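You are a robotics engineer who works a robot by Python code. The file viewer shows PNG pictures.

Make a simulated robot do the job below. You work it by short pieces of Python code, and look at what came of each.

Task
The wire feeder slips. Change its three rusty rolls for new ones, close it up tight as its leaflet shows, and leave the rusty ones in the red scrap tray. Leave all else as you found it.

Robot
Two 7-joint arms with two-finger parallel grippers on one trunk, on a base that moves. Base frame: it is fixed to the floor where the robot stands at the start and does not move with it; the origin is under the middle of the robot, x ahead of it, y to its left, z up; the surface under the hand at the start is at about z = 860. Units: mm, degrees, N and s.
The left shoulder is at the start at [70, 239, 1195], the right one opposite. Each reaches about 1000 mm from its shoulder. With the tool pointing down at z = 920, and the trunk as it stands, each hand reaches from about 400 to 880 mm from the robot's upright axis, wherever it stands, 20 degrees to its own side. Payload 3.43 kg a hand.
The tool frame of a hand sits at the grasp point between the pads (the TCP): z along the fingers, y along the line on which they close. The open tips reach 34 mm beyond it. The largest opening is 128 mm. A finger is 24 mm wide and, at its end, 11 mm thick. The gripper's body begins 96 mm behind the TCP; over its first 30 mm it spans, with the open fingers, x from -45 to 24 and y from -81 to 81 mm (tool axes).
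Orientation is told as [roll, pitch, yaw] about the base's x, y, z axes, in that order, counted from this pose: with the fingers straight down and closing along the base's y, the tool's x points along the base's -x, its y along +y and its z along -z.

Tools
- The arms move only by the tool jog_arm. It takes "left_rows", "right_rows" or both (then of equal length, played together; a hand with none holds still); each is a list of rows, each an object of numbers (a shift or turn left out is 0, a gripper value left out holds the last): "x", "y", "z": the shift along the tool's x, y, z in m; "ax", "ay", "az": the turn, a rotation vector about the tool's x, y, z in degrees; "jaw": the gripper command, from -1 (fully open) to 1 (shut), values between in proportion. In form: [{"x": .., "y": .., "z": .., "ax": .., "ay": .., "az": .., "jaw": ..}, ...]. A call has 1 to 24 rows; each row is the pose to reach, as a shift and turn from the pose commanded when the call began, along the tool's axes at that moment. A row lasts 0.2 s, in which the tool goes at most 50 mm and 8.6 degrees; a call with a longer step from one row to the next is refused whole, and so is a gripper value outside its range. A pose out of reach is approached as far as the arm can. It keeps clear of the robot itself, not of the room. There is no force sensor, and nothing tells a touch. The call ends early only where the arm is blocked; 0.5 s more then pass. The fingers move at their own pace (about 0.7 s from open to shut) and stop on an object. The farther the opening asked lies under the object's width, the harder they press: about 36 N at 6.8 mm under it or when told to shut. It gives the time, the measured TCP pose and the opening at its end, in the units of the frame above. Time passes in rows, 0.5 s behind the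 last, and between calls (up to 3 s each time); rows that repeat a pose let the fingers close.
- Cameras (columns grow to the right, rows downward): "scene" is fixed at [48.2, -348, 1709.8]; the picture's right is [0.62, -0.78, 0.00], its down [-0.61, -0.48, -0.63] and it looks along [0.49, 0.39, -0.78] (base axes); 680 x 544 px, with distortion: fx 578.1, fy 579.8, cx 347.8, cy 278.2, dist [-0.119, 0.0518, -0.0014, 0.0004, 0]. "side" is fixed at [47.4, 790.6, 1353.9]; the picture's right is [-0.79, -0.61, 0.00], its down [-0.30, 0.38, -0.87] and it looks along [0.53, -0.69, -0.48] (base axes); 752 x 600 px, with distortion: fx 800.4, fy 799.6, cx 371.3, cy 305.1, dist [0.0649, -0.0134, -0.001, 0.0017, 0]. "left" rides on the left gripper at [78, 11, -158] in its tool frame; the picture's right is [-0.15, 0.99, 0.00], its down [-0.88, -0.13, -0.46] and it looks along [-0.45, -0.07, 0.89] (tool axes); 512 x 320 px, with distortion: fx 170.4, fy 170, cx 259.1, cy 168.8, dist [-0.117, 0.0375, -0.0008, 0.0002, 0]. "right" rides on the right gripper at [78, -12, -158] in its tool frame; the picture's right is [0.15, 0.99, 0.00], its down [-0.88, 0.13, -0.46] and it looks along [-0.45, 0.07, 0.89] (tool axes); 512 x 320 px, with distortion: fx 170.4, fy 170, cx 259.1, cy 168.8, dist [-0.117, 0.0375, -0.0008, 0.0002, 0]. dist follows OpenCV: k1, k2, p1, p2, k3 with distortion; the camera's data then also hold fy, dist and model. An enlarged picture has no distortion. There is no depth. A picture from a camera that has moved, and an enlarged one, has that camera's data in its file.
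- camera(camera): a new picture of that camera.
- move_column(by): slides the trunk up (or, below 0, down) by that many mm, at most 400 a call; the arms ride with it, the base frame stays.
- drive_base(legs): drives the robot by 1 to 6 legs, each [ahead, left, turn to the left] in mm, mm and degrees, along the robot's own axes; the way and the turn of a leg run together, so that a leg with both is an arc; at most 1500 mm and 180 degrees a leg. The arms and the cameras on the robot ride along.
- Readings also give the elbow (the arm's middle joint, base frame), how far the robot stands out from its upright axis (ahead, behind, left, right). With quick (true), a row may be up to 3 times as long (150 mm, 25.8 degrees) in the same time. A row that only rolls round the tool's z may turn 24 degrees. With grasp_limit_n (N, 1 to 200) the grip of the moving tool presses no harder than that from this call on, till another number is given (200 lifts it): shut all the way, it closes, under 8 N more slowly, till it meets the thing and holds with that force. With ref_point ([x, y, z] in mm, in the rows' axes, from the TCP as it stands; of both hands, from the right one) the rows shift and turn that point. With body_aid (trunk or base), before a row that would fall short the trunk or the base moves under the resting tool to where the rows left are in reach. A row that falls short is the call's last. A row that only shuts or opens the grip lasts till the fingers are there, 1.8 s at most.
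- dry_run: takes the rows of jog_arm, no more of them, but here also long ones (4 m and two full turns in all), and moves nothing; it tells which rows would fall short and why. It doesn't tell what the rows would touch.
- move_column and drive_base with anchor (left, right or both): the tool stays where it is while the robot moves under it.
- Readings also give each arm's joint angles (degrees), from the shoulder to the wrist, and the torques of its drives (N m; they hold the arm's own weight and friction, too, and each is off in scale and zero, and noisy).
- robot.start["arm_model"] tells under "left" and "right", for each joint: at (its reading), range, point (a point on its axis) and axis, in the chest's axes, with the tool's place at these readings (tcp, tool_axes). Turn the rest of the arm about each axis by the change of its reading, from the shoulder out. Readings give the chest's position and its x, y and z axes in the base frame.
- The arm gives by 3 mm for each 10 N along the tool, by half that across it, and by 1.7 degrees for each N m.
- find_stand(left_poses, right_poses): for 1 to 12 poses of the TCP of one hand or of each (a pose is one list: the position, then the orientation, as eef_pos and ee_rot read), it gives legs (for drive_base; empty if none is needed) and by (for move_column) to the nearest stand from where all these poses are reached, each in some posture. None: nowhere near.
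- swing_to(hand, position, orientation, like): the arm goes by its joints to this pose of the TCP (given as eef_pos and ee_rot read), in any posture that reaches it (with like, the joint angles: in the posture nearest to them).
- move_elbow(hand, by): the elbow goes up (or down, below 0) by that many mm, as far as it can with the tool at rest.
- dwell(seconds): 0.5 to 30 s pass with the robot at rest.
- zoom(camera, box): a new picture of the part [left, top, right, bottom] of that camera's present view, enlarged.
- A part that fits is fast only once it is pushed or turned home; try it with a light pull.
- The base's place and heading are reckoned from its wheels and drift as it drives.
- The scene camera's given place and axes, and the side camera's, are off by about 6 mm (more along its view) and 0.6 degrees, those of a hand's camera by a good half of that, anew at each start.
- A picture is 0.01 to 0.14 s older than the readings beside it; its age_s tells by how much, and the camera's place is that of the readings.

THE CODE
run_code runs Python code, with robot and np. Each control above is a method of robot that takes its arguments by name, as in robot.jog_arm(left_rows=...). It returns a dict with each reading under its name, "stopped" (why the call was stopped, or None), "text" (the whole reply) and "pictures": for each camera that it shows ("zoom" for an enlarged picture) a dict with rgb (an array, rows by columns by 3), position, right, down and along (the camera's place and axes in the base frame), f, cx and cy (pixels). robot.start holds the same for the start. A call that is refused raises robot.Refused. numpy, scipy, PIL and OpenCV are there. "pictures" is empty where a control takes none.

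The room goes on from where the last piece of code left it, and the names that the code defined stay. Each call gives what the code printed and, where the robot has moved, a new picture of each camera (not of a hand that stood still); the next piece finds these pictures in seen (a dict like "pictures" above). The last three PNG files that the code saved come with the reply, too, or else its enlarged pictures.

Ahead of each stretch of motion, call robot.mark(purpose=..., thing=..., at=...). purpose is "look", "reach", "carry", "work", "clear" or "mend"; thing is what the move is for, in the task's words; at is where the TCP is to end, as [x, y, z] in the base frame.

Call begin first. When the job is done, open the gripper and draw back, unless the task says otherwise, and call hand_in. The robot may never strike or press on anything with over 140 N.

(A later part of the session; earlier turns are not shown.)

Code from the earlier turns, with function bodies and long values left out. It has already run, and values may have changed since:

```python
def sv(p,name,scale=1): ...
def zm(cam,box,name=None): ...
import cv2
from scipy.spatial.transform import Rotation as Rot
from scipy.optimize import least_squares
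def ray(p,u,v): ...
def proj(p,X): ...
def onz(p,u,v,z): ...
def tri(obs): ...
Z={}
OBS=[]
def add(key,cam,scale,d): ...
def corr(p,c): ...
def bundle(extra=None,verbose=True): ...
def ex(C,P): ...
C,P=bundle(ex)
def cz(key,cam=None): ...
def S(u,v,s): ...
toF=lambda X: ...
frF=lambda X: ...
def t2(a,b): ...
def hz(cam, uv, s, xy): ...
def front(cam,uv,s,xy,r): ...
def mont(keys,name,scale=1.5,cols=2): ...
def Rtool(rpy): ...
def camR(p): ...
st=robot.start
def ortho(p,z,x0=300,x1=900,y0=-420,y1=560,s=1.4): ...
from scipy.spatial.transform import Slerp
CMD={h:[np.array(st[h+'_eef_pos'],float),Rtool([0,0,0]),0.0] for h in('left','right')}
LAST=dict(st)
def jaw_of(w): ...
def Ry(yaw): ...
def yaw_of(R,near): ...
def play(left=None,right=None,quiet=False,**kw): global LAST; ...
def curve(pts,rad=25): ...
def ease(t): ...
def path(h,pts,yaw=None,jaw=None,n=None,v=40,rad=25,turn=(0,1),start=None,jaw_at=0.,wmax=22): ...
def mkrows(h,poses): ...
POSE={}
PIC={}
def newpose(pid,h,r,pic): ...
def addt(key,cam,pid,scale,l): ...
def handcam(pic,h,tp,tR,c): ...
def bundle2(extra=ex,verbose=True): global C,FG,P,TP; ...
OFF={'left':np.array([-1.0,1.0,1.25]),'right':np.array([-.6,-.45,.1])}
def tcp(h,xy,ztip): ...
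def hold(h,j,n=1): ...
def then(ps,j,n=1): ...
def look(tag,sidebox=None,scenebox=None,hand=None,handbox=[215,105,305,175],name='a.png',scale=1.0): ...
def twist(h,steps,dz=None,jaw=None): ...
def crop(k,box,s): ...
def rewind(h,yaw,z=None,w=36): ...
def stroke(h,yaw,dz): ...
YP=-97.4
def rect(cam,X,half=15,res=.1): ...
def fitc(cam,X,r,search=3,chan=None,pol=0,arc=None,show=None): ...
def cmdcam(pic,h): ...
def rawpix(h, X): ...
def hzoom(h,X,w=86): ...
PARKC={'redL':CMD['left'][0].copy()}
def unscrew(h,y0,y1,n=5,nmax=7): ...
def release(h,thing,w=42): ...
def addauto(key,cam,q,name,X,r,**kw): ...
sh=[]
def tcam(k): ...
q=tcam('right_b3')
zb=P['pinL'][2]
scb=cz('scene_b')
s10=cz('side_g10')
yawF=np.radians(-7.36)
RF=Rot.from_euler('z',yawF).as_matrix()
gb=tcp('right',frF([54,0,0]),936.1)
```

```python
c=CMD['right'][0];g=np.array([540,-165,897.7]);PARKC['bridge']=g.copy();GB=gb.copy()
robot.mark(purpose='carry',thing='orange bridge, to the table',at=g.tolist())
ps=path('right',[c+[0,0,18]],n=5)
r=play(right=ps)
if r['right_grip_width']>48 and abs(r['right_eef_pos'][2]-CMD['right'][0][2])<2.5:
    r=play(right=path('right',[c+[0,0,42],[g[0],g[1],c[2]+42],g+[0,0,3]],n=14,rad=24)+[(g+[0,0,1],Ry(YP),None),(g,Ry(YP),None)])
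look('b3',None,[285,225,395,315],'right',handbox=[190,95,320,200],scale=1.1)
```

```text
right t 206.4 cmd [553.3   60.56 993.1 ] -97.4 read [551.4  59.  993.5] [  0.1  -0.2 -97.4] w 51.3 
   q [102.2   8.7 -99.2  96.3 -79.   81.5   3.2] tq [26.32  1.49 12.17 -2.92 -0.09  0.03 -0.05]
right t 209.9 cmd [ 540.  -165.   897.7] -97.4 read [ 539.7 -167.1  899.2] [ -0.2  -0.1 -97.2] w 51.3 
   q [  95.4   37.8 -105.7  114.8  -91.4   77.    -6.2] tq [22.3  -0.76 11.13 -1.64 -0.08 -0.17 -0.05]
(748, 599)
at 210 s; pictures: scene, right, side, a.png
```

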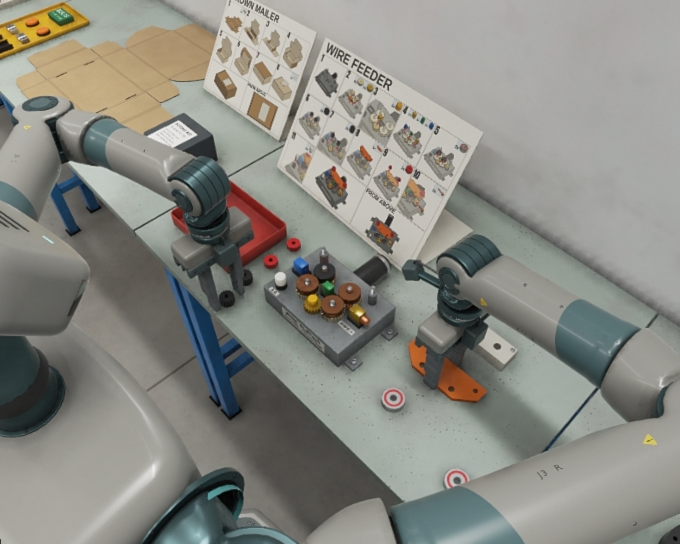

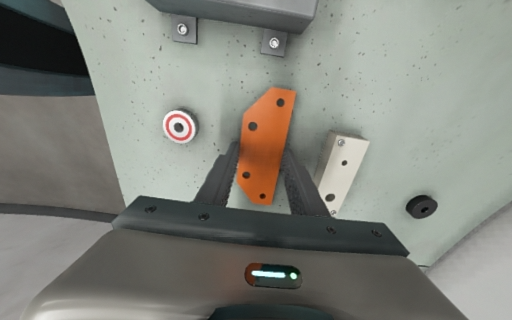

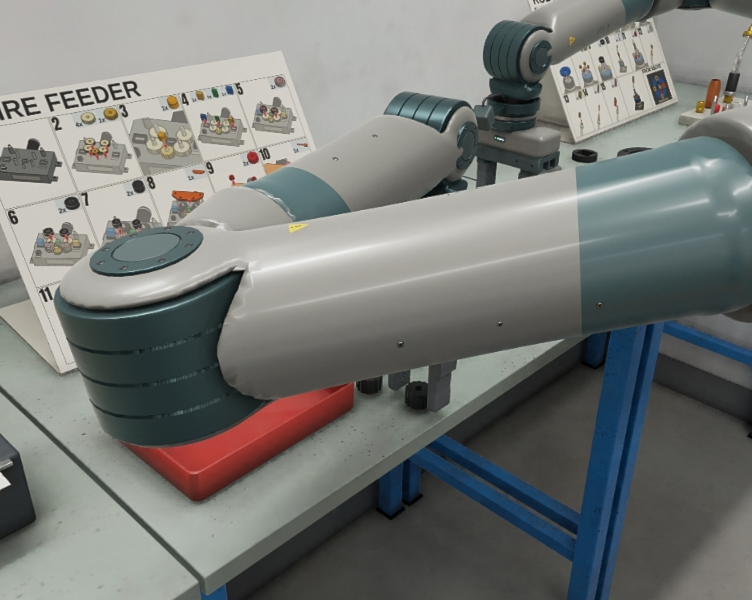

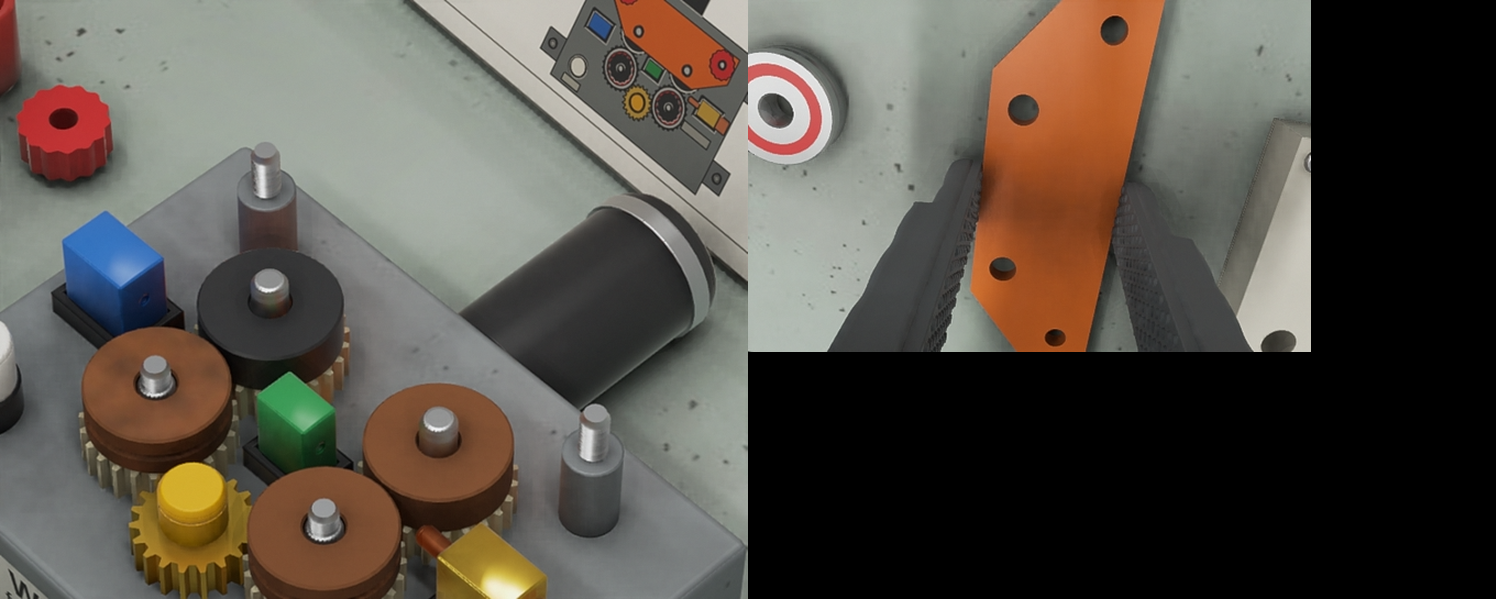

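```python
release('right','orange bridge',w=64);c=CMD['right'][0]
g=tcp('right',P['n2'],867.3)
robot.mark(purpose='reach',thing='new grooved roll',at=g.tolist())
r=play(right=path('right',[c+[0,0,45],[g[0],g[1],c[2]+45],g+[0,0,18]],jaw=jaw_of(54),jaw_at=.35,n=10,rad=25))
sh=[];X=P['n2']-OFF['right'];q=hzoom('right',X);print(X,fitc(q,X,15.2,show=sh),fitc(q,X,11.4,show=sh),fitc(q,X,19,show=sh))
mont([q]+sh,'a.png',1.)
```

```text
right t 213.1 cmd [ 393.97 -286.38  919.3 ] -97.4 read [ 391.8 -288.1  920. ] [ -0.2   0.  -97.4] w 54.5 
   q [  99.3   63.  -107.9  141.7  -94.9   80.7   -4.2] tq [14.38 -3.09  8.88 -0.65 -0.22  0.01  0.  ]
[ 393.97 -286.38  873.81] (array([ 395.85, -283.34,  873.81]), np.float64(15.33), 0.02) (array([ 395.85, -283.34,  873.81]), np.float64(11.44), 0.02) (array([ 395.84, -283.07,  873.81]), np.float64(19.31), 0.03)
at 213 s; pictures: scene, right, side, a.png
```

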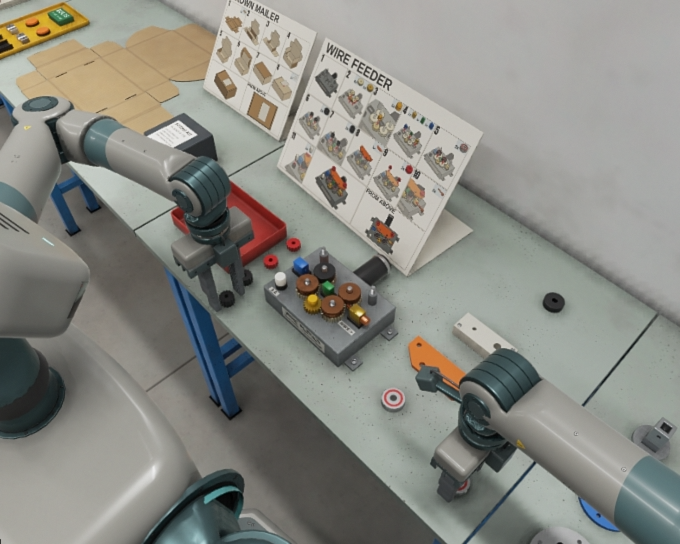

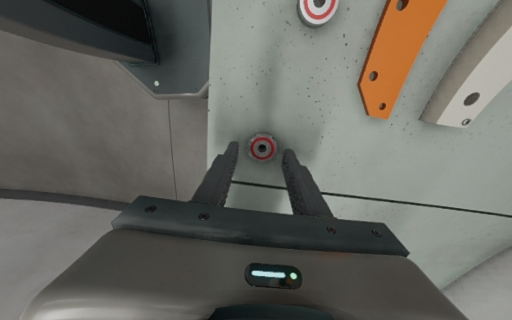

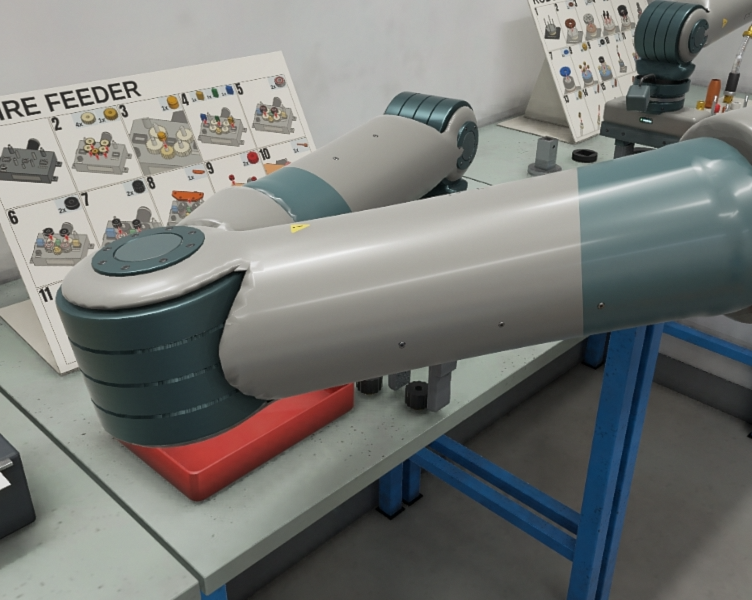

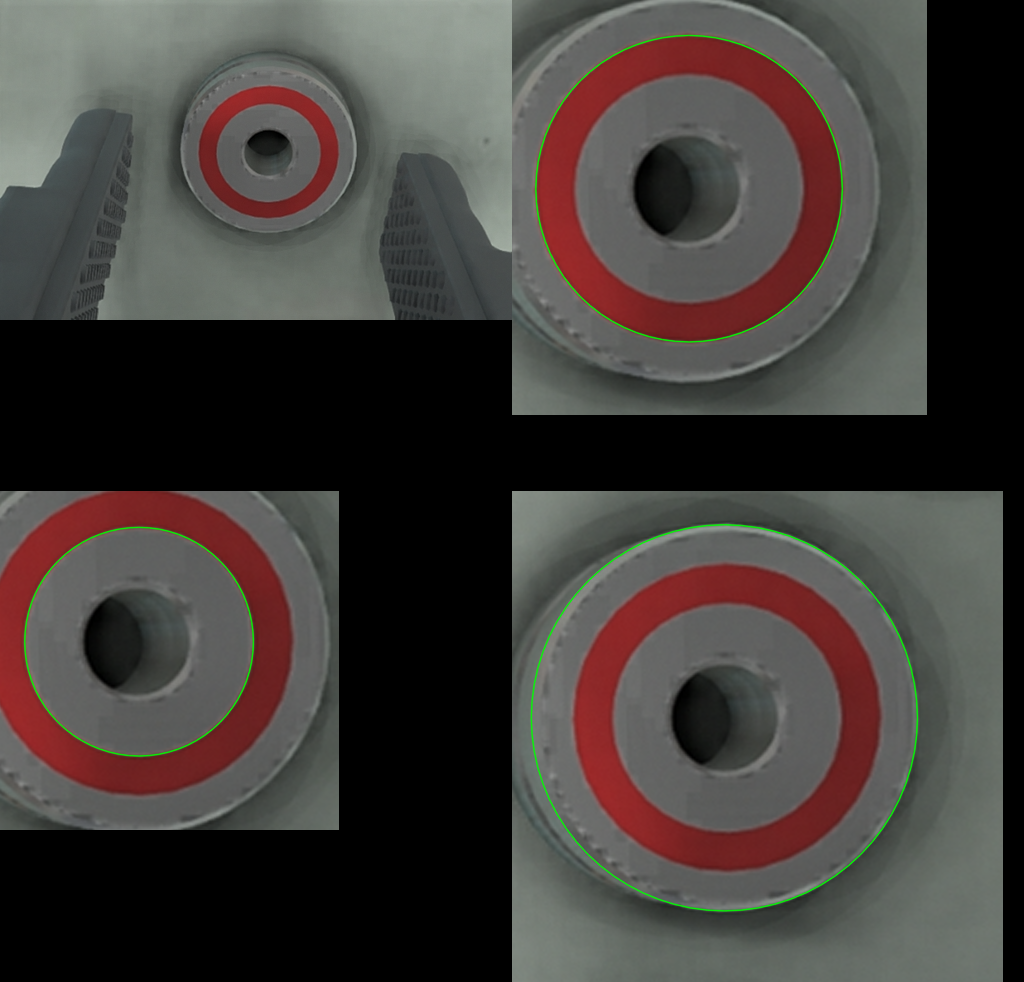

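```python
N2=np.array([395.85,-283.34])
def Rw(yaw,al): return Rot.from_rotvec(-np.radians(al)*RF[:,1]).as_matrix()@Ry(yaw)
def pathR(h,pts,R1,n,jaw=None,rad=25,turn=(0,1),jaw_at=0.,start=None):
    p0,R0=CMD[h][:2] if start is None else start
    c,s=curve([p0]+list(pts),rad);sl=Slerp([0,1],Rot.from_matrix([R0,R1]));out=[]
    for i in range(1,n+1):
        t=i/n;e=ease(t)*s[-1];p=np.array([np.interp(e,s,c[:,k]) for k in range(3)])
        out.append((p,sl(np.clip((t-turn[0])/(turn[1]-turn[0]),0,1)).as_matrix(),jaw if t>jaw_at else None))
    return out
for yw in(-187.36,-7.36):
  for al in(45,38,30,-30,-40):
    R=Rw(yw,al);tip=frF([9,32,934]);g=tip-34*R[:,2]
    ps=pathR('left',[[450,200,1040],g+[0,0,60],g],R,20)
    print(yw,al,robot.dry_run(left_rows=mkrows('left',ps))['text'][:200])
```

```text
-187.36 45 left hand would fall short: row 8, 9, 10, 16, 17, 18, 19, 20 (row 8: joint 4 at its end (1 is at the shoulder); short by 18.0 mm and 5.0 degrees; the last pose is in reach with the trunk moved by 100.
-187.36 38 left hand would fall short: row 19, 20 (row 19: joint 4 at its end (1 is at the shoulder); short by 3.0 mm and 2.0 degrees; the last pose is in reach with the trunk moved by 50.0 mm; with body_aid the
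-187.36 30 every row is in reach
-187.36 -30 every row is in reach
-187.36 -40 every row is in reach
-7.36 45 left hand would fall short: row 9, 10, 11, 12, 13, 14, 15, 16, 17, 18, 19, 20 (row 9: joint 4 at its end (1 is at the shoulder); short by 9.0 mm and 3.0 degrees; the last pose is in reach with the tru
-7.36 38 left hand would fall short: row 18, 19, 20 (row 18: joint 4 at its end (1 is at the shoulder); short by 6.0 mm and 2.0 degrees; the last pose is in reach with the trunk moved by 50.0 mm; with body_aid
-7.36 30 every row is in reach
-7.36 -30 every row is in reach
-7.36 -40 every row is in reach
at 213 s; pictures: scene, side
```

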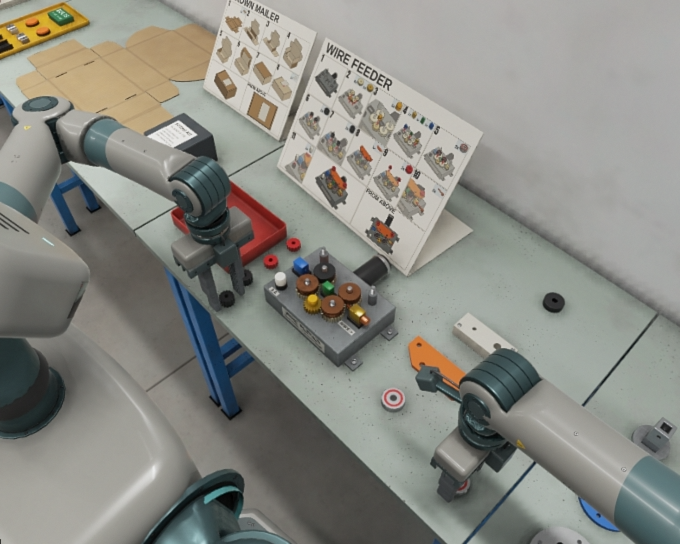

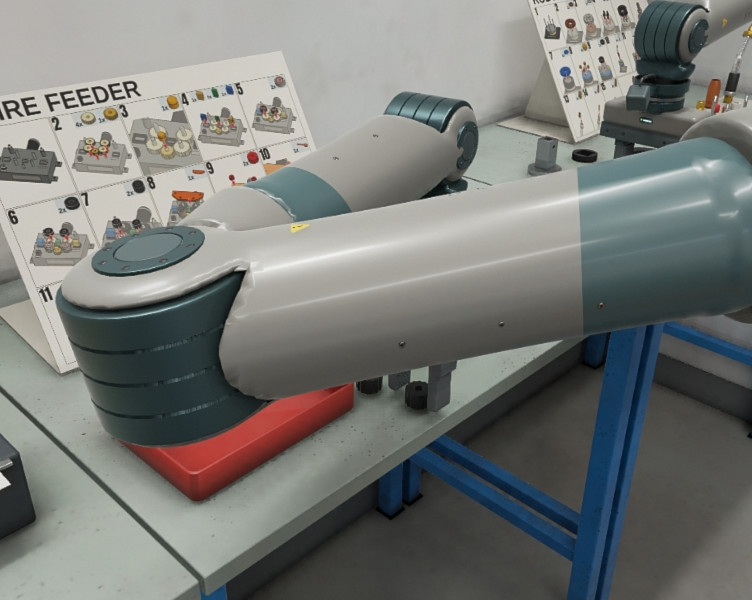

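```python
Z['scene_l']=zm('scene',[260,20,510,290]);sv(Z['scene_l'],'b.png')
def und(cam,u,v):
    p=st['pictures'][cam];K=np.array([[p['f'],0,p['cx']],[0,p['fy'],p['cy']],[0,0,1]])
    x,y=cv2.undistortPoints(np.array([[[u,v]]],float),K,p['dist'])[0,0];return corr(p,C[cam]),p['cx']+p['f']*x,p['cy']+p['f']*y
for a,b in[((484,131),(282,51))]:
    X,e=tri([und('scene',*a),und('side',*b)]);print('leaflet top right',X,e,toF(X))
print('bottom right',toF(onz(*und('scene',408,274),860)),'bottom left',toF(onz(*und('scene',277,171),860)))
for al in(-45,):
    R=Rw(-7.36,al);tip=frF([-8,32,934]);g=tip-34*R[:,2]
    ps=pathR('left',[[450,200,1040],g+[0,0,60],g],R,20)
    print(al,robot.dry_run(left_rows=mkrows('left',ps))['text'][:200],'wrist',toF(tip-270*R[:,2]))
c=CMD['left'][0];YV=-7.36
g=tcp('left',frF([42.5,-32,0]),921.5)
robot.mark(purpose='reach',thing='rear right rusty roll',at=g.tolist())
r=play(left=path('left',[[c[0],c[1],1005],[g[0],g[1],1005],g+[0,0,26]],yaw=YV,jaw=jaw_of(46),jaw_at=.25,n=15,rad=30,turn=(.2,1)))
sh=[];X=np.r_[P['pinR'][:2],930.8]-OFF['left'];q=hzoom('left',X,110);print(X,fitc(q,X,5.45,show=sh),fitc(q,X,19.3,show=sh))
mont([q]+sh,'a.png',1.2)
```

```text
leaflet top right [ 821.1  -26.2 1126.2] [1.7 1.7] [ 330.71  -52.54 1126.2 ]
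bottom right [190.09 -38.88 860.  ] bottom left [200.01 368.62 860.  ]
-45 every row is in reach wrist [ 182.92   32.   1124.92]
left t 217.4 cmd [539.4   30.49 979.5 ] -7.4 read [538.2  30.7 983. ] [ 0.1  0.3 -7.7] w 46.2 
   q [ 89.3  21.3 -84.8 107.7  90.9 -95.   78.8] tq [22.1  -0.06  8.35 -1.3   0.14 -0.06  0.23]
[536.85  30.8  928.8 ] (array([539.26,  29.8 , 928.8 ]), np.float64(5.62), 0.1) (array([536.92,  30.41, 928.8 ]), np.float64(19.53), 0.03)
at 217 s; pictures: scene, left, side, b.png, a.png
```

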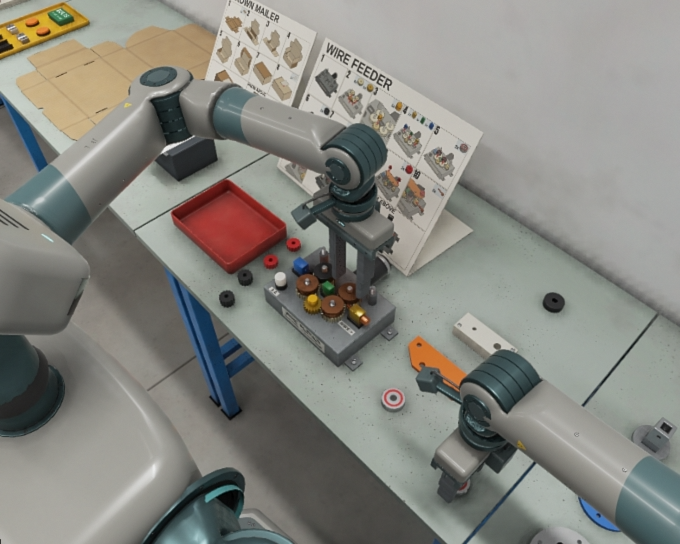

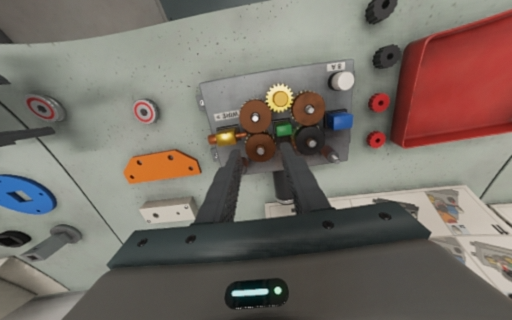

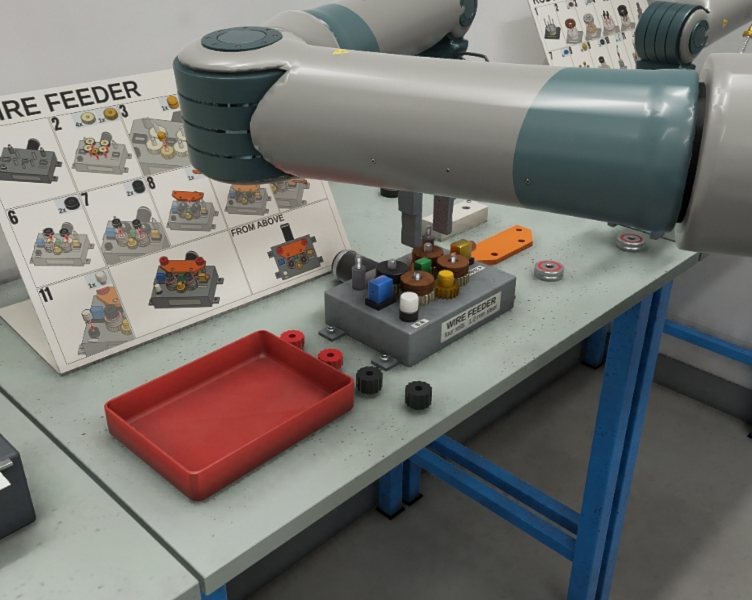

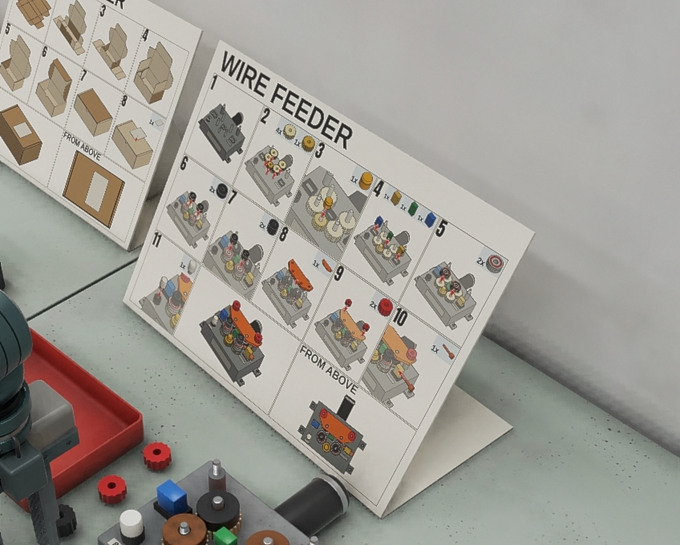

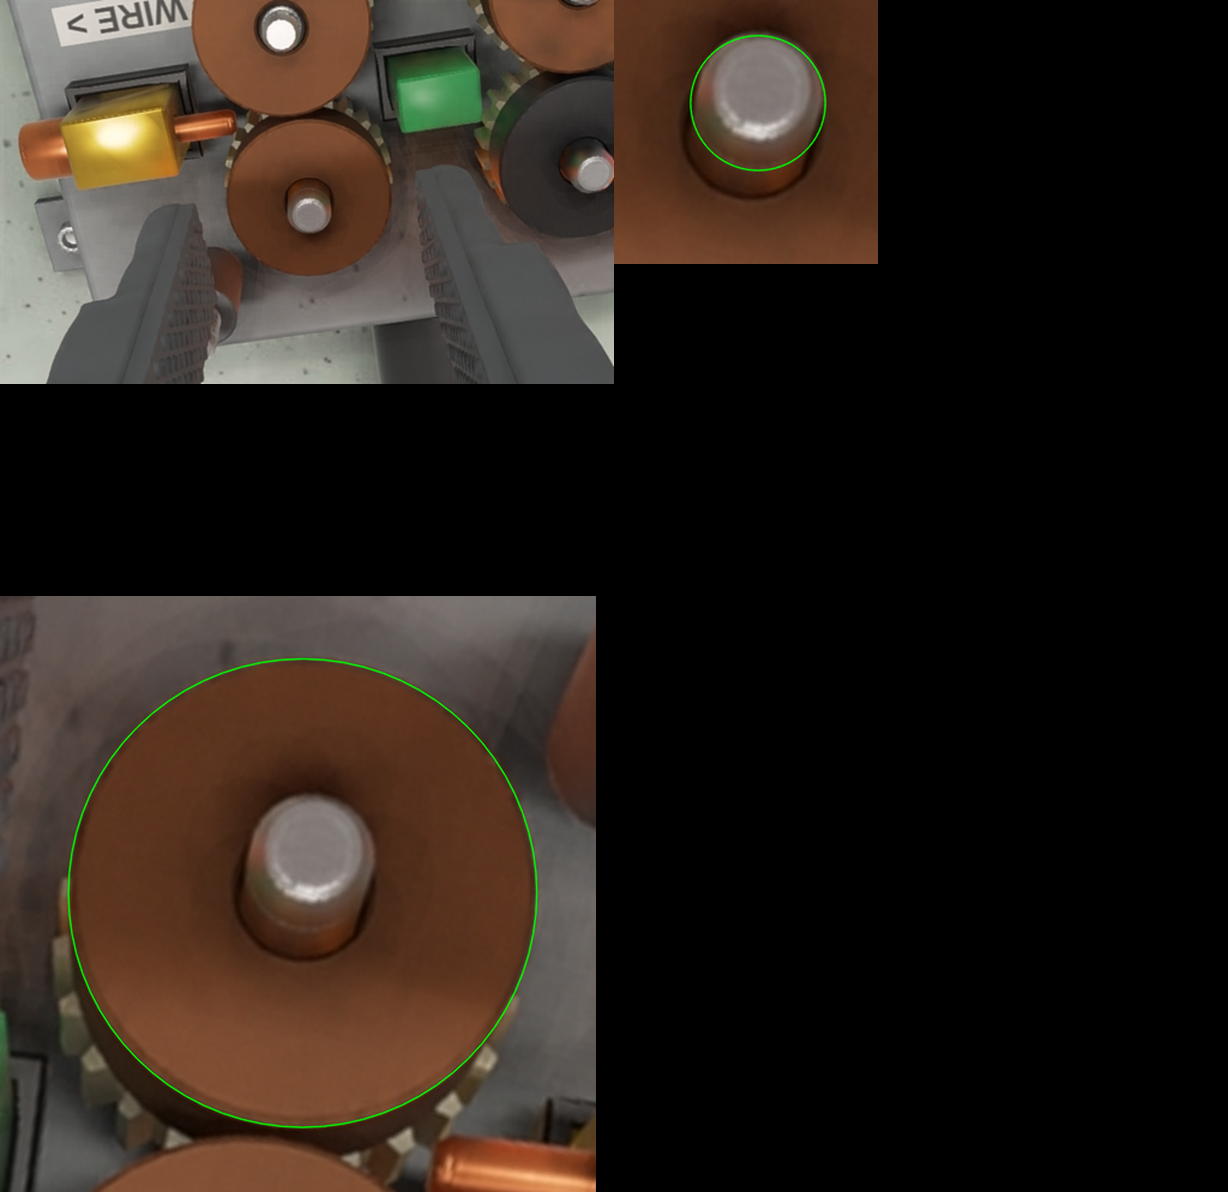

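```python
g=g+[0.05,-.35,0]
r=play(left=then(path('left',[g+[0,0,16],g],n=6,rad=5),1))
robot.mark(purpose='carry',thing='rear right rusty roll, off its pin',at=(g+[0,0,26]).tolist())
r=play(left=path('left',[g+[0,0,6]],n=3))
look('r1',[365,210,490,310],[285,240,395,330])
```

```text
left t 219.5 cmd [539.45  30.14 953.5 ] -7.4 read [539.4  30.4 955. ] [ 0.1  0.3 -7.7] w 38.2 
   q [ 87.1  21.2 -86.1 107.5  88.4 -93.6  78.5] tq [23.03 -0.71  8.29 -1.7   0.05 -0.03  0.09]
left t 220.6 cmd [539.45  30.14 959.5 ] -7.4 read [537.9  31.3 961.7] [ 0.1  0.5 -7.6] w 38.2 
   q [ 87.5  21.2 -85.7 107.6  88.9 -94.   78.7] tq [23.65 -0.99  8.77 -1.58  0.24 -0.11  0.13]
(752, 599)
at 221 s; pictures: scene, left, side, a.png
```

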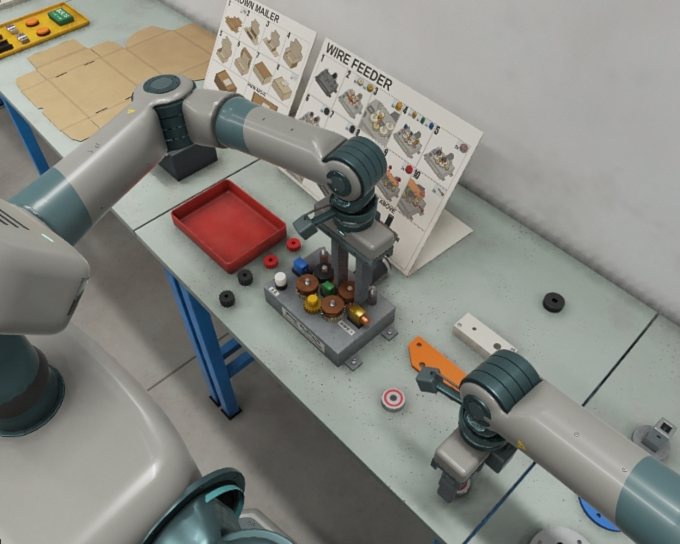

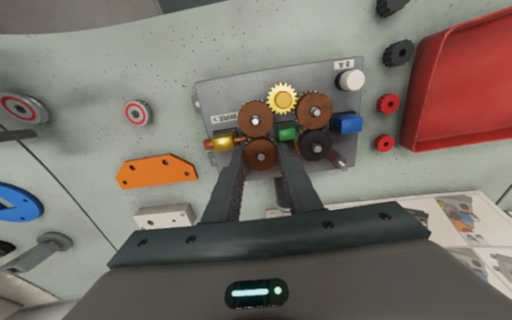

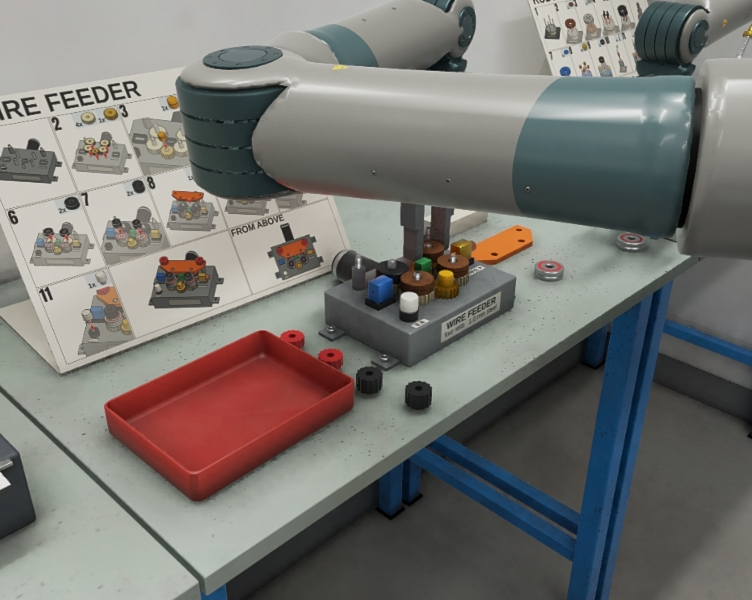

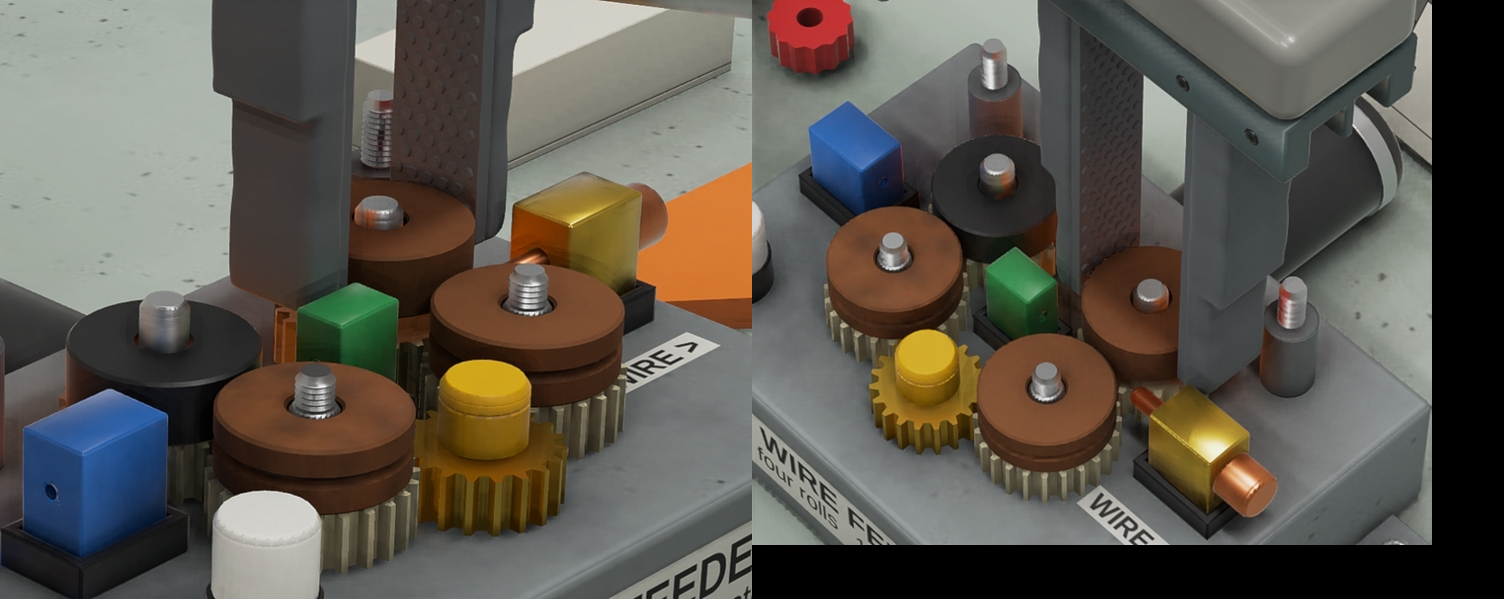

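```python
c=CMD['left'][0];t=np.array([582,318,953.5-(917.8-863.2)])
robot.mark(purpose='carry',thing='rusty roll, into the red scrap tray',at=t.tolist())
r=play(left=path('left',[c+[0,0,50],[t[0],t[1],c[2]+50],t+[0,0,3]],yaw=-50,n=16,rad=26,turn=(.3,1))+[(t,Ry(-50),None)])
release('left','rusty roll',w=46);c=CMD['left'][0]
g=tcp('left',frF([-.7,-30,0]),921.5)
robot.mark(purpose='reach',thing='front right rusty roll',at=g.tolist())
r=play(left=path('left',[[c[0],c[1],1005],[g[0],g[1],1005],g+[0,0,26]],yaw=YP,n=16,rad=30,turn=(.2,1)))
sh=[];X=np.r_[P['blkR'][:2],931.8]-OFF['left'];q=hzoom('left',X,110);print(X,fitc(q,X,19.4,show=sh))
X=np.r_[P['pinR'][:2],940.3]-OFF['left'];print(X,fitc(q,X,3.7,search=2,show=sh))
mont([q]+sh,'a.png',1.,3)
```

```text
left t 224.8 cmd [582.  318.  898.9] -50.0 read [580.6 319.4 900.9] [ -0.3   0.3 -49.7] w 38.2 
   q [ 81.   53.8 -84.9 106.2  84.3 -89.6   2.5] tq [18.91  1.03  8.55 -1.26  0.05 -0.08  0.21]
left t 229.6 cmd [496.81  38.01 979.5 ] -97.4 read [494.9  38.2 983. ] [ -0.1   0.  -97.2] w 46.1 
   q [ 88.8  22.8 -83.4 116.   91.6 -96.   -4. ] tq [21.43 -0.12  8.09 -1.79  0.1  -0.07  0.21]
[497.07  36.   929.8 ] (array([497.84,  36.54, 929.8 ]), np.float64(19.33), 0.04)
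[536.85  30.8  938.3 ] (array([538.59,  31.09, 938.3 ]), np.float64(3.4), 0.13)
at 230 s; pictures: scene, left, side, a.png
```

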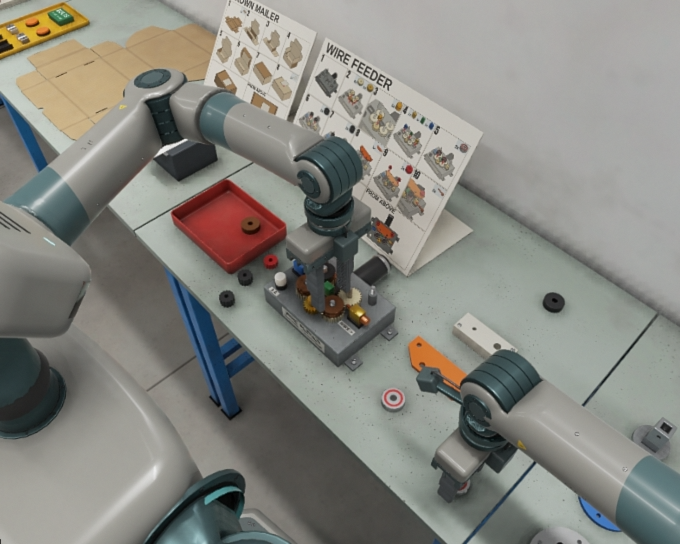

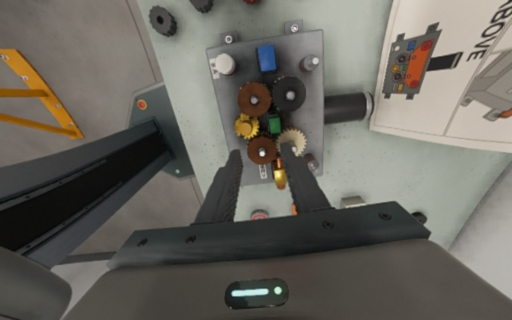

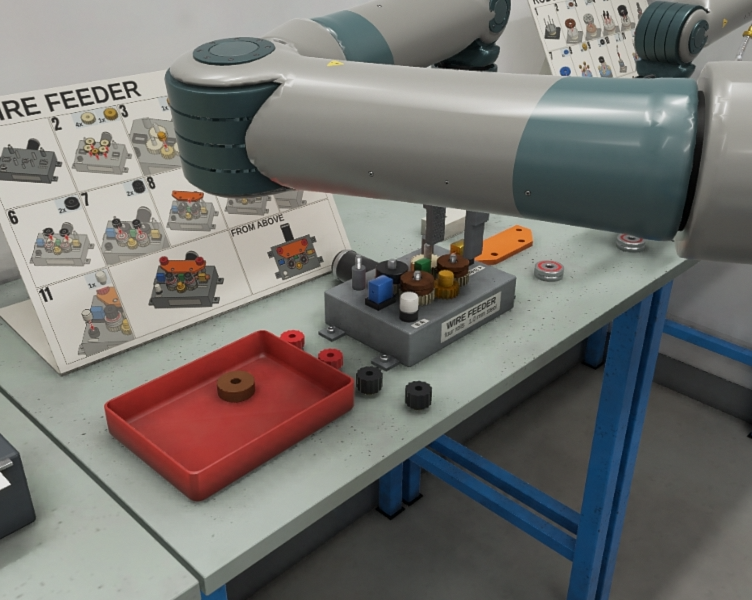

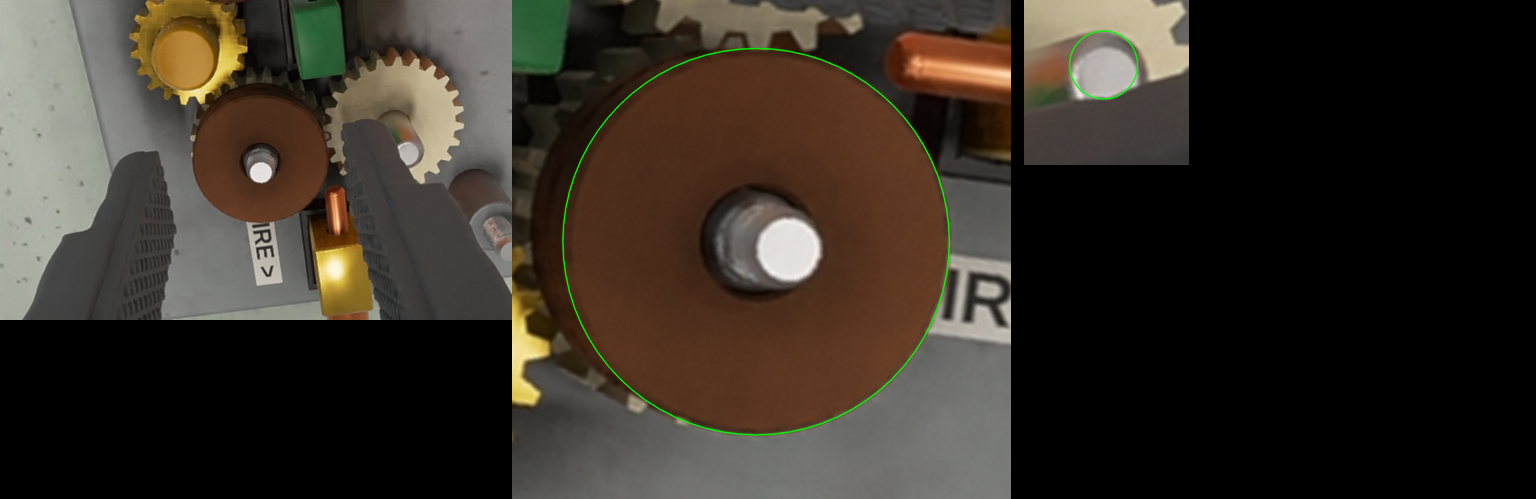

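```python
U=RF[:,0];V=RF[:,1]
gc=g+[.8,.5,0]+.7*U;g1=gc-1.0*U
r=play(left=path('left',[g1+[0,0,16],g1],n=6,rad=5)+[(g1,Ry(YP),None),(gc,Ry(YP),1),(gc,Ry(YP),1)])
assert 35<r['left_grip_width']<41 and abs(r['left_eef_pos'][2]-gc[2]-2)<2.5
c=CMD['left'][0];t=np.array([578,385,953.5-(917.8-863.2)])
robot.mark(purpose='carry',thing='front right rusty roll, into the red scrap tray',at=t.tolist())
r=play(left=path('left',[c+[0,0,20]],n=5)+path('left',[c+[0,0,56],[t[0],t[1],c[2]+56],t+[0,0,3]],yaw=-50,n=16,rad=28,turn=(.2,1),start=(c+[0,0,20],YP))+[(t,Ry(-50),None)])
```

```text
left t 231.9 cmd [498.3   38.42 953.5 ] -97.4 read [496.1  38.5 956.8] [ -0.2   0.1 -97.2] w 38.3 
   q [ 86.5  22.9 -85.  115.7  88.7 -94.7  -4.6] tq [20.85 -0.82  7.4  -2.08 -0.24  0.07  0.14]
left t 236.6 cmd [578.  385.  898.9] -50.0 read [577.8 387.4 903.6] [ -0.2   0.3 -50.2] w 38.3 
   q [ 79.4  60.  -83.6 103.8  84.2 -88.6  -6.7] tq [16.1   3.32  7.99 -0.52  0.16 -0.17  0.21]
at 237 s; pictures: scene, left, side
```

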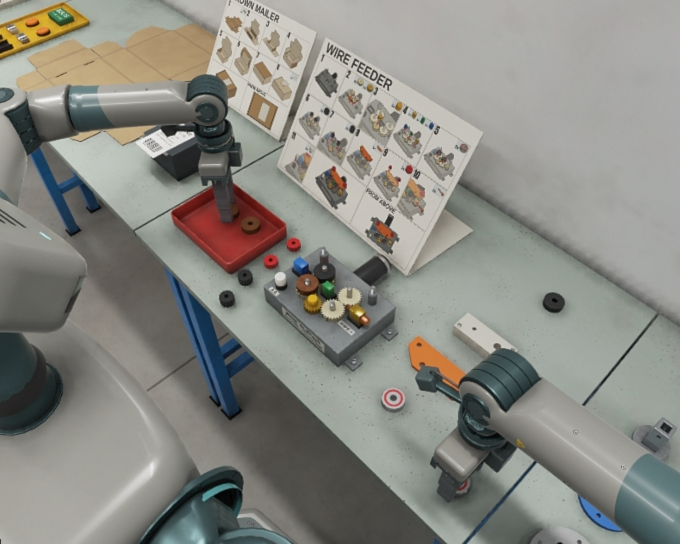

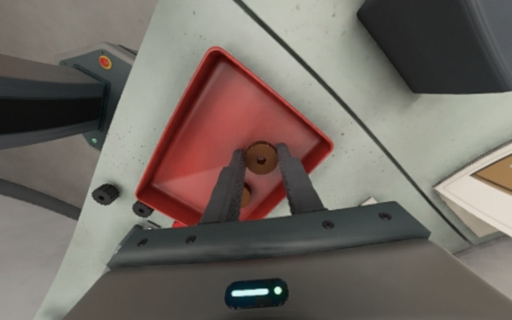

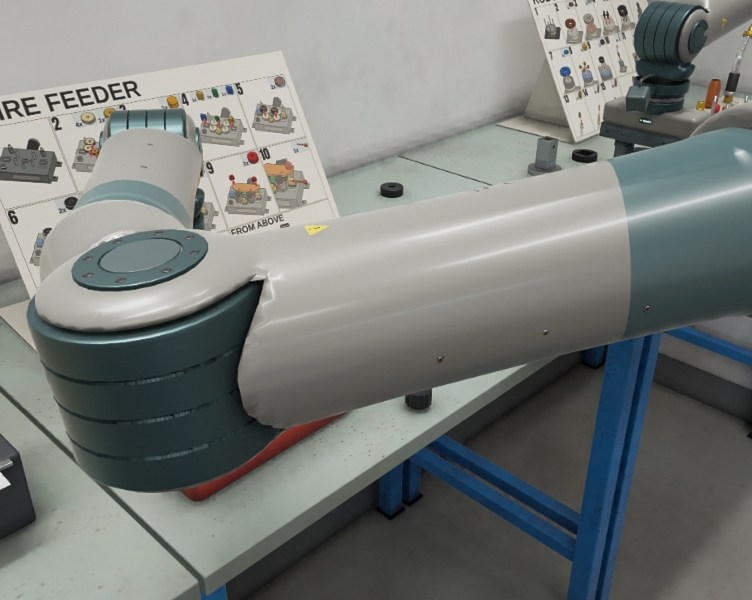

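```python
release('left','rusty roll',w=44);c=CMD['left'][0]
RW=Rw(YV,-45);APX=np.array([-11.7,0,33.9])
gw=frF([.85,32,925.15])-RW@APX-OFF['left'];print(gw)
ps=pathR('left',[[c[0],c[1],1000],[gw[0],gw[1],1000],gw+[0,0,17]],RW,18,rad=30,turn=(.25,.9))
d=robot.dry_run(left_rows=mkrows('left',ps+[(gw,RW,None)]))['text'];print(d)
if d.startswith('every'):
    robot.mark(purpose='reach',thing='front left rusty roll',at=gw.tolist())
    r=play(left=ps)
    Z['left_w1']=zm('left',[205,95,315,165]);Z['left_w2']=zm('left',[150,80,280,170])
    Z['scene_w']=zm('scene',[262,235,372,325]);Z['side_w']=zm('side',[355,215,480,315])
    mont(['left_w1','left_w2'],'a.png',1.5);mont(['scene_w','side_w'],'b.png',1.2)
```

```text
[521.86  97.29 955.39]
every row is in reach
left t 242.9 cmd [521.86  97.29 972.39] -7.4 read [522.1  96.6 975.4] [ 0.  45.1 -7.3] w 44.0 
   q [  93.9   18.2 -104.9   78.6  131.6 -105.7   52.8] tq [25.27  0.07  7.03 -2.52  0.8  -0.39  0.16]
at 243 s; pictures: scene, left, side, a.png, b.png
```

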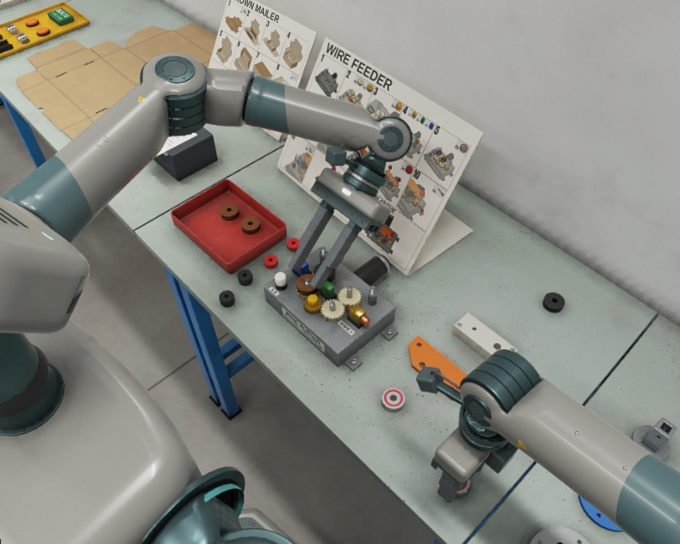

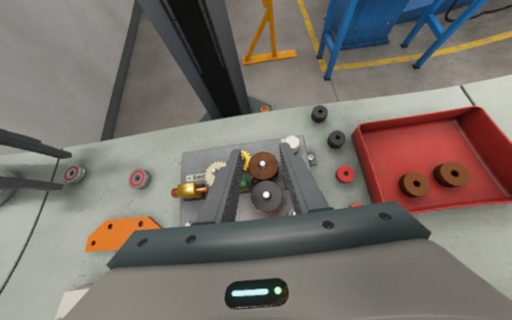

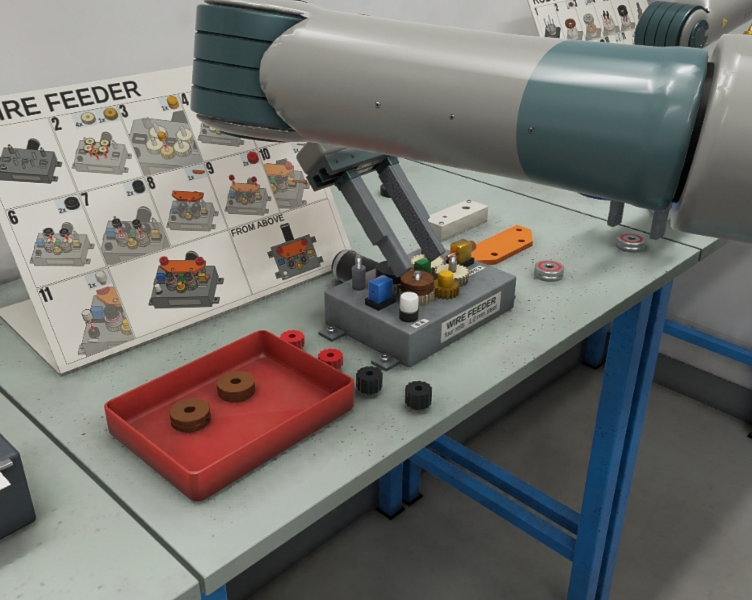

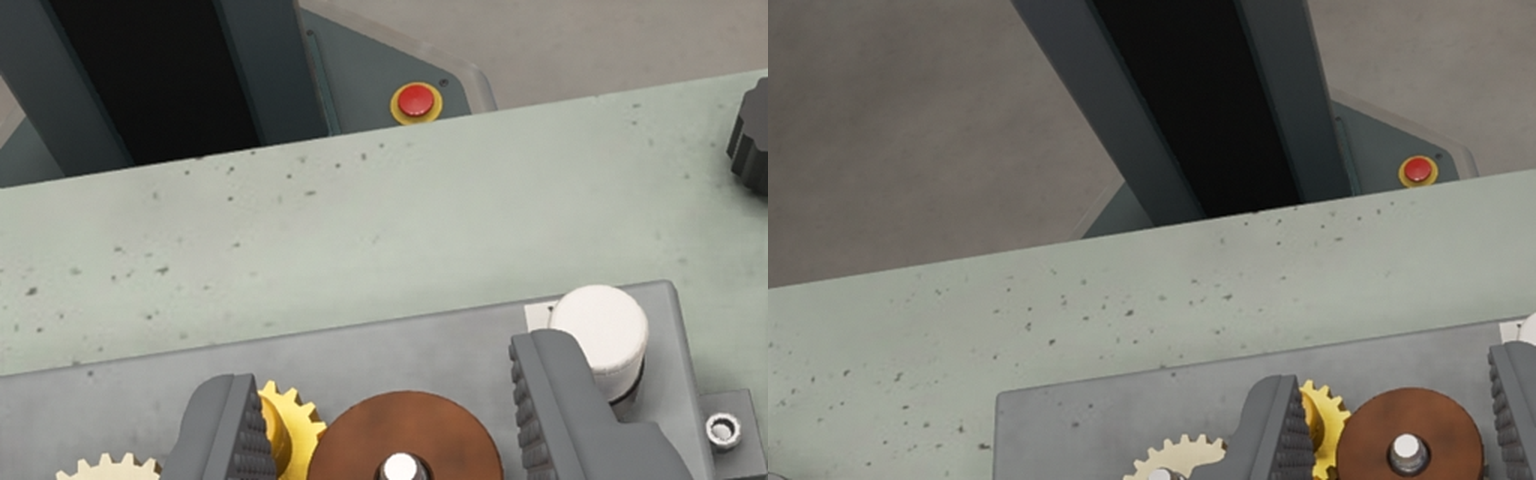

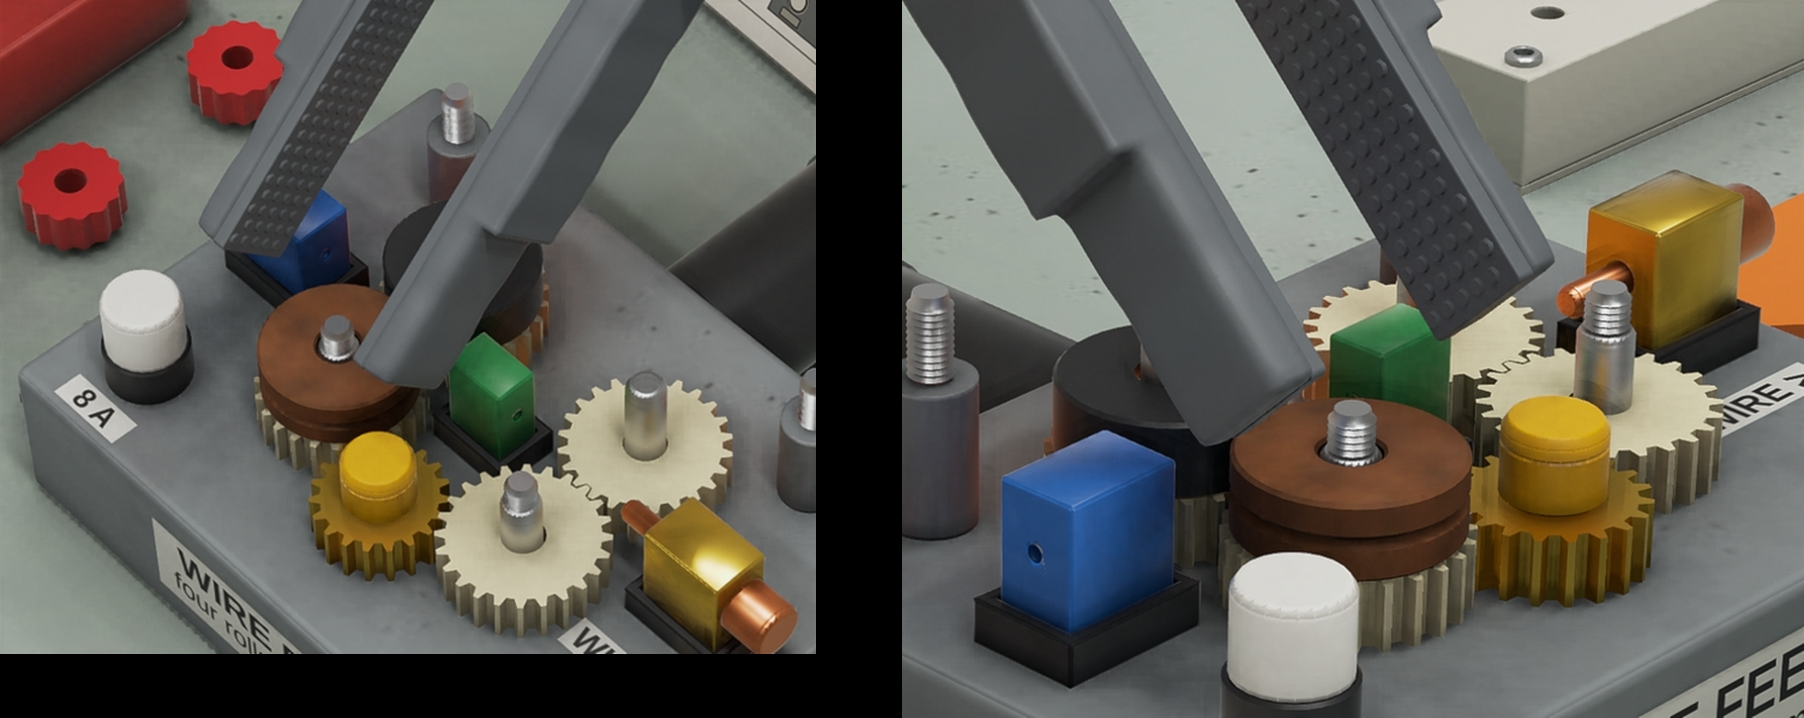

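```python
def toolfit(h,obs,w):
    R=CMD[h][1]
    def f(d):
        return np.concatenate([(proj(q,CMD[h][0]+d+R@np.array([sx*11.7,sy*(w/2+.9),33.9]))-S(*uv,s))*np.linalg.norm(CMD[h][0]-q['position'])/q['f'] for q,s,(sx,sy),uv in obs])
    s=least_squares(f,np.zeros(3));return s.x,s.fun
a,b=cz('side_w'),cz('scene_w')
print(toolfit('left',[(a,1.2,(-1,-1),(536,339)),(a,1.2,(1,-1),(626,277)),(a,1.2,(1,1),(422,369)),(b,1.2,(1,1),(223,245)),(b,1.2,(-1,1),(279,256)),(b,1.2,(1,-1),(355,361))],44))
for q,uv in((a,(1352-902,411)),(b,(337,325))): print('stud check',proj(q,P['sFL'])*1.2,uv)
sh=[];X=np.r_[P['blkL'][:2],931.8]-OFF['left'];q=hzoom('left',X);print(X,fitc(q,X,19.4,show=sh))
X=P['sFL']-OFF['left'];print(X,fitc(q,X,3.1,search=2,show=sh))
mont([q]+sh,'a.png',1.,3)
```

```text
(array([-0.09,  0.04,  2.63]), array([ 0.13, -0.06, -1.13,  0.05,  0.64, -0.34, -0.02,  0.76,  0.36,  0.25, -0.55, -0.54]))
stud check [449.61 409.22] (450, 411)
stud check [337.98 325.12] (337, 325)
[505.62  99.34 929.8 ] (array([504.64,  99.47, 929.8 ]), np.float64(19.41), 0.03)
[505.83  99.2  936.79] (array([504.12,  99.49, 936.79]), np.float64(3.03), 0.02)
at 243 s; pictures: a.png
```

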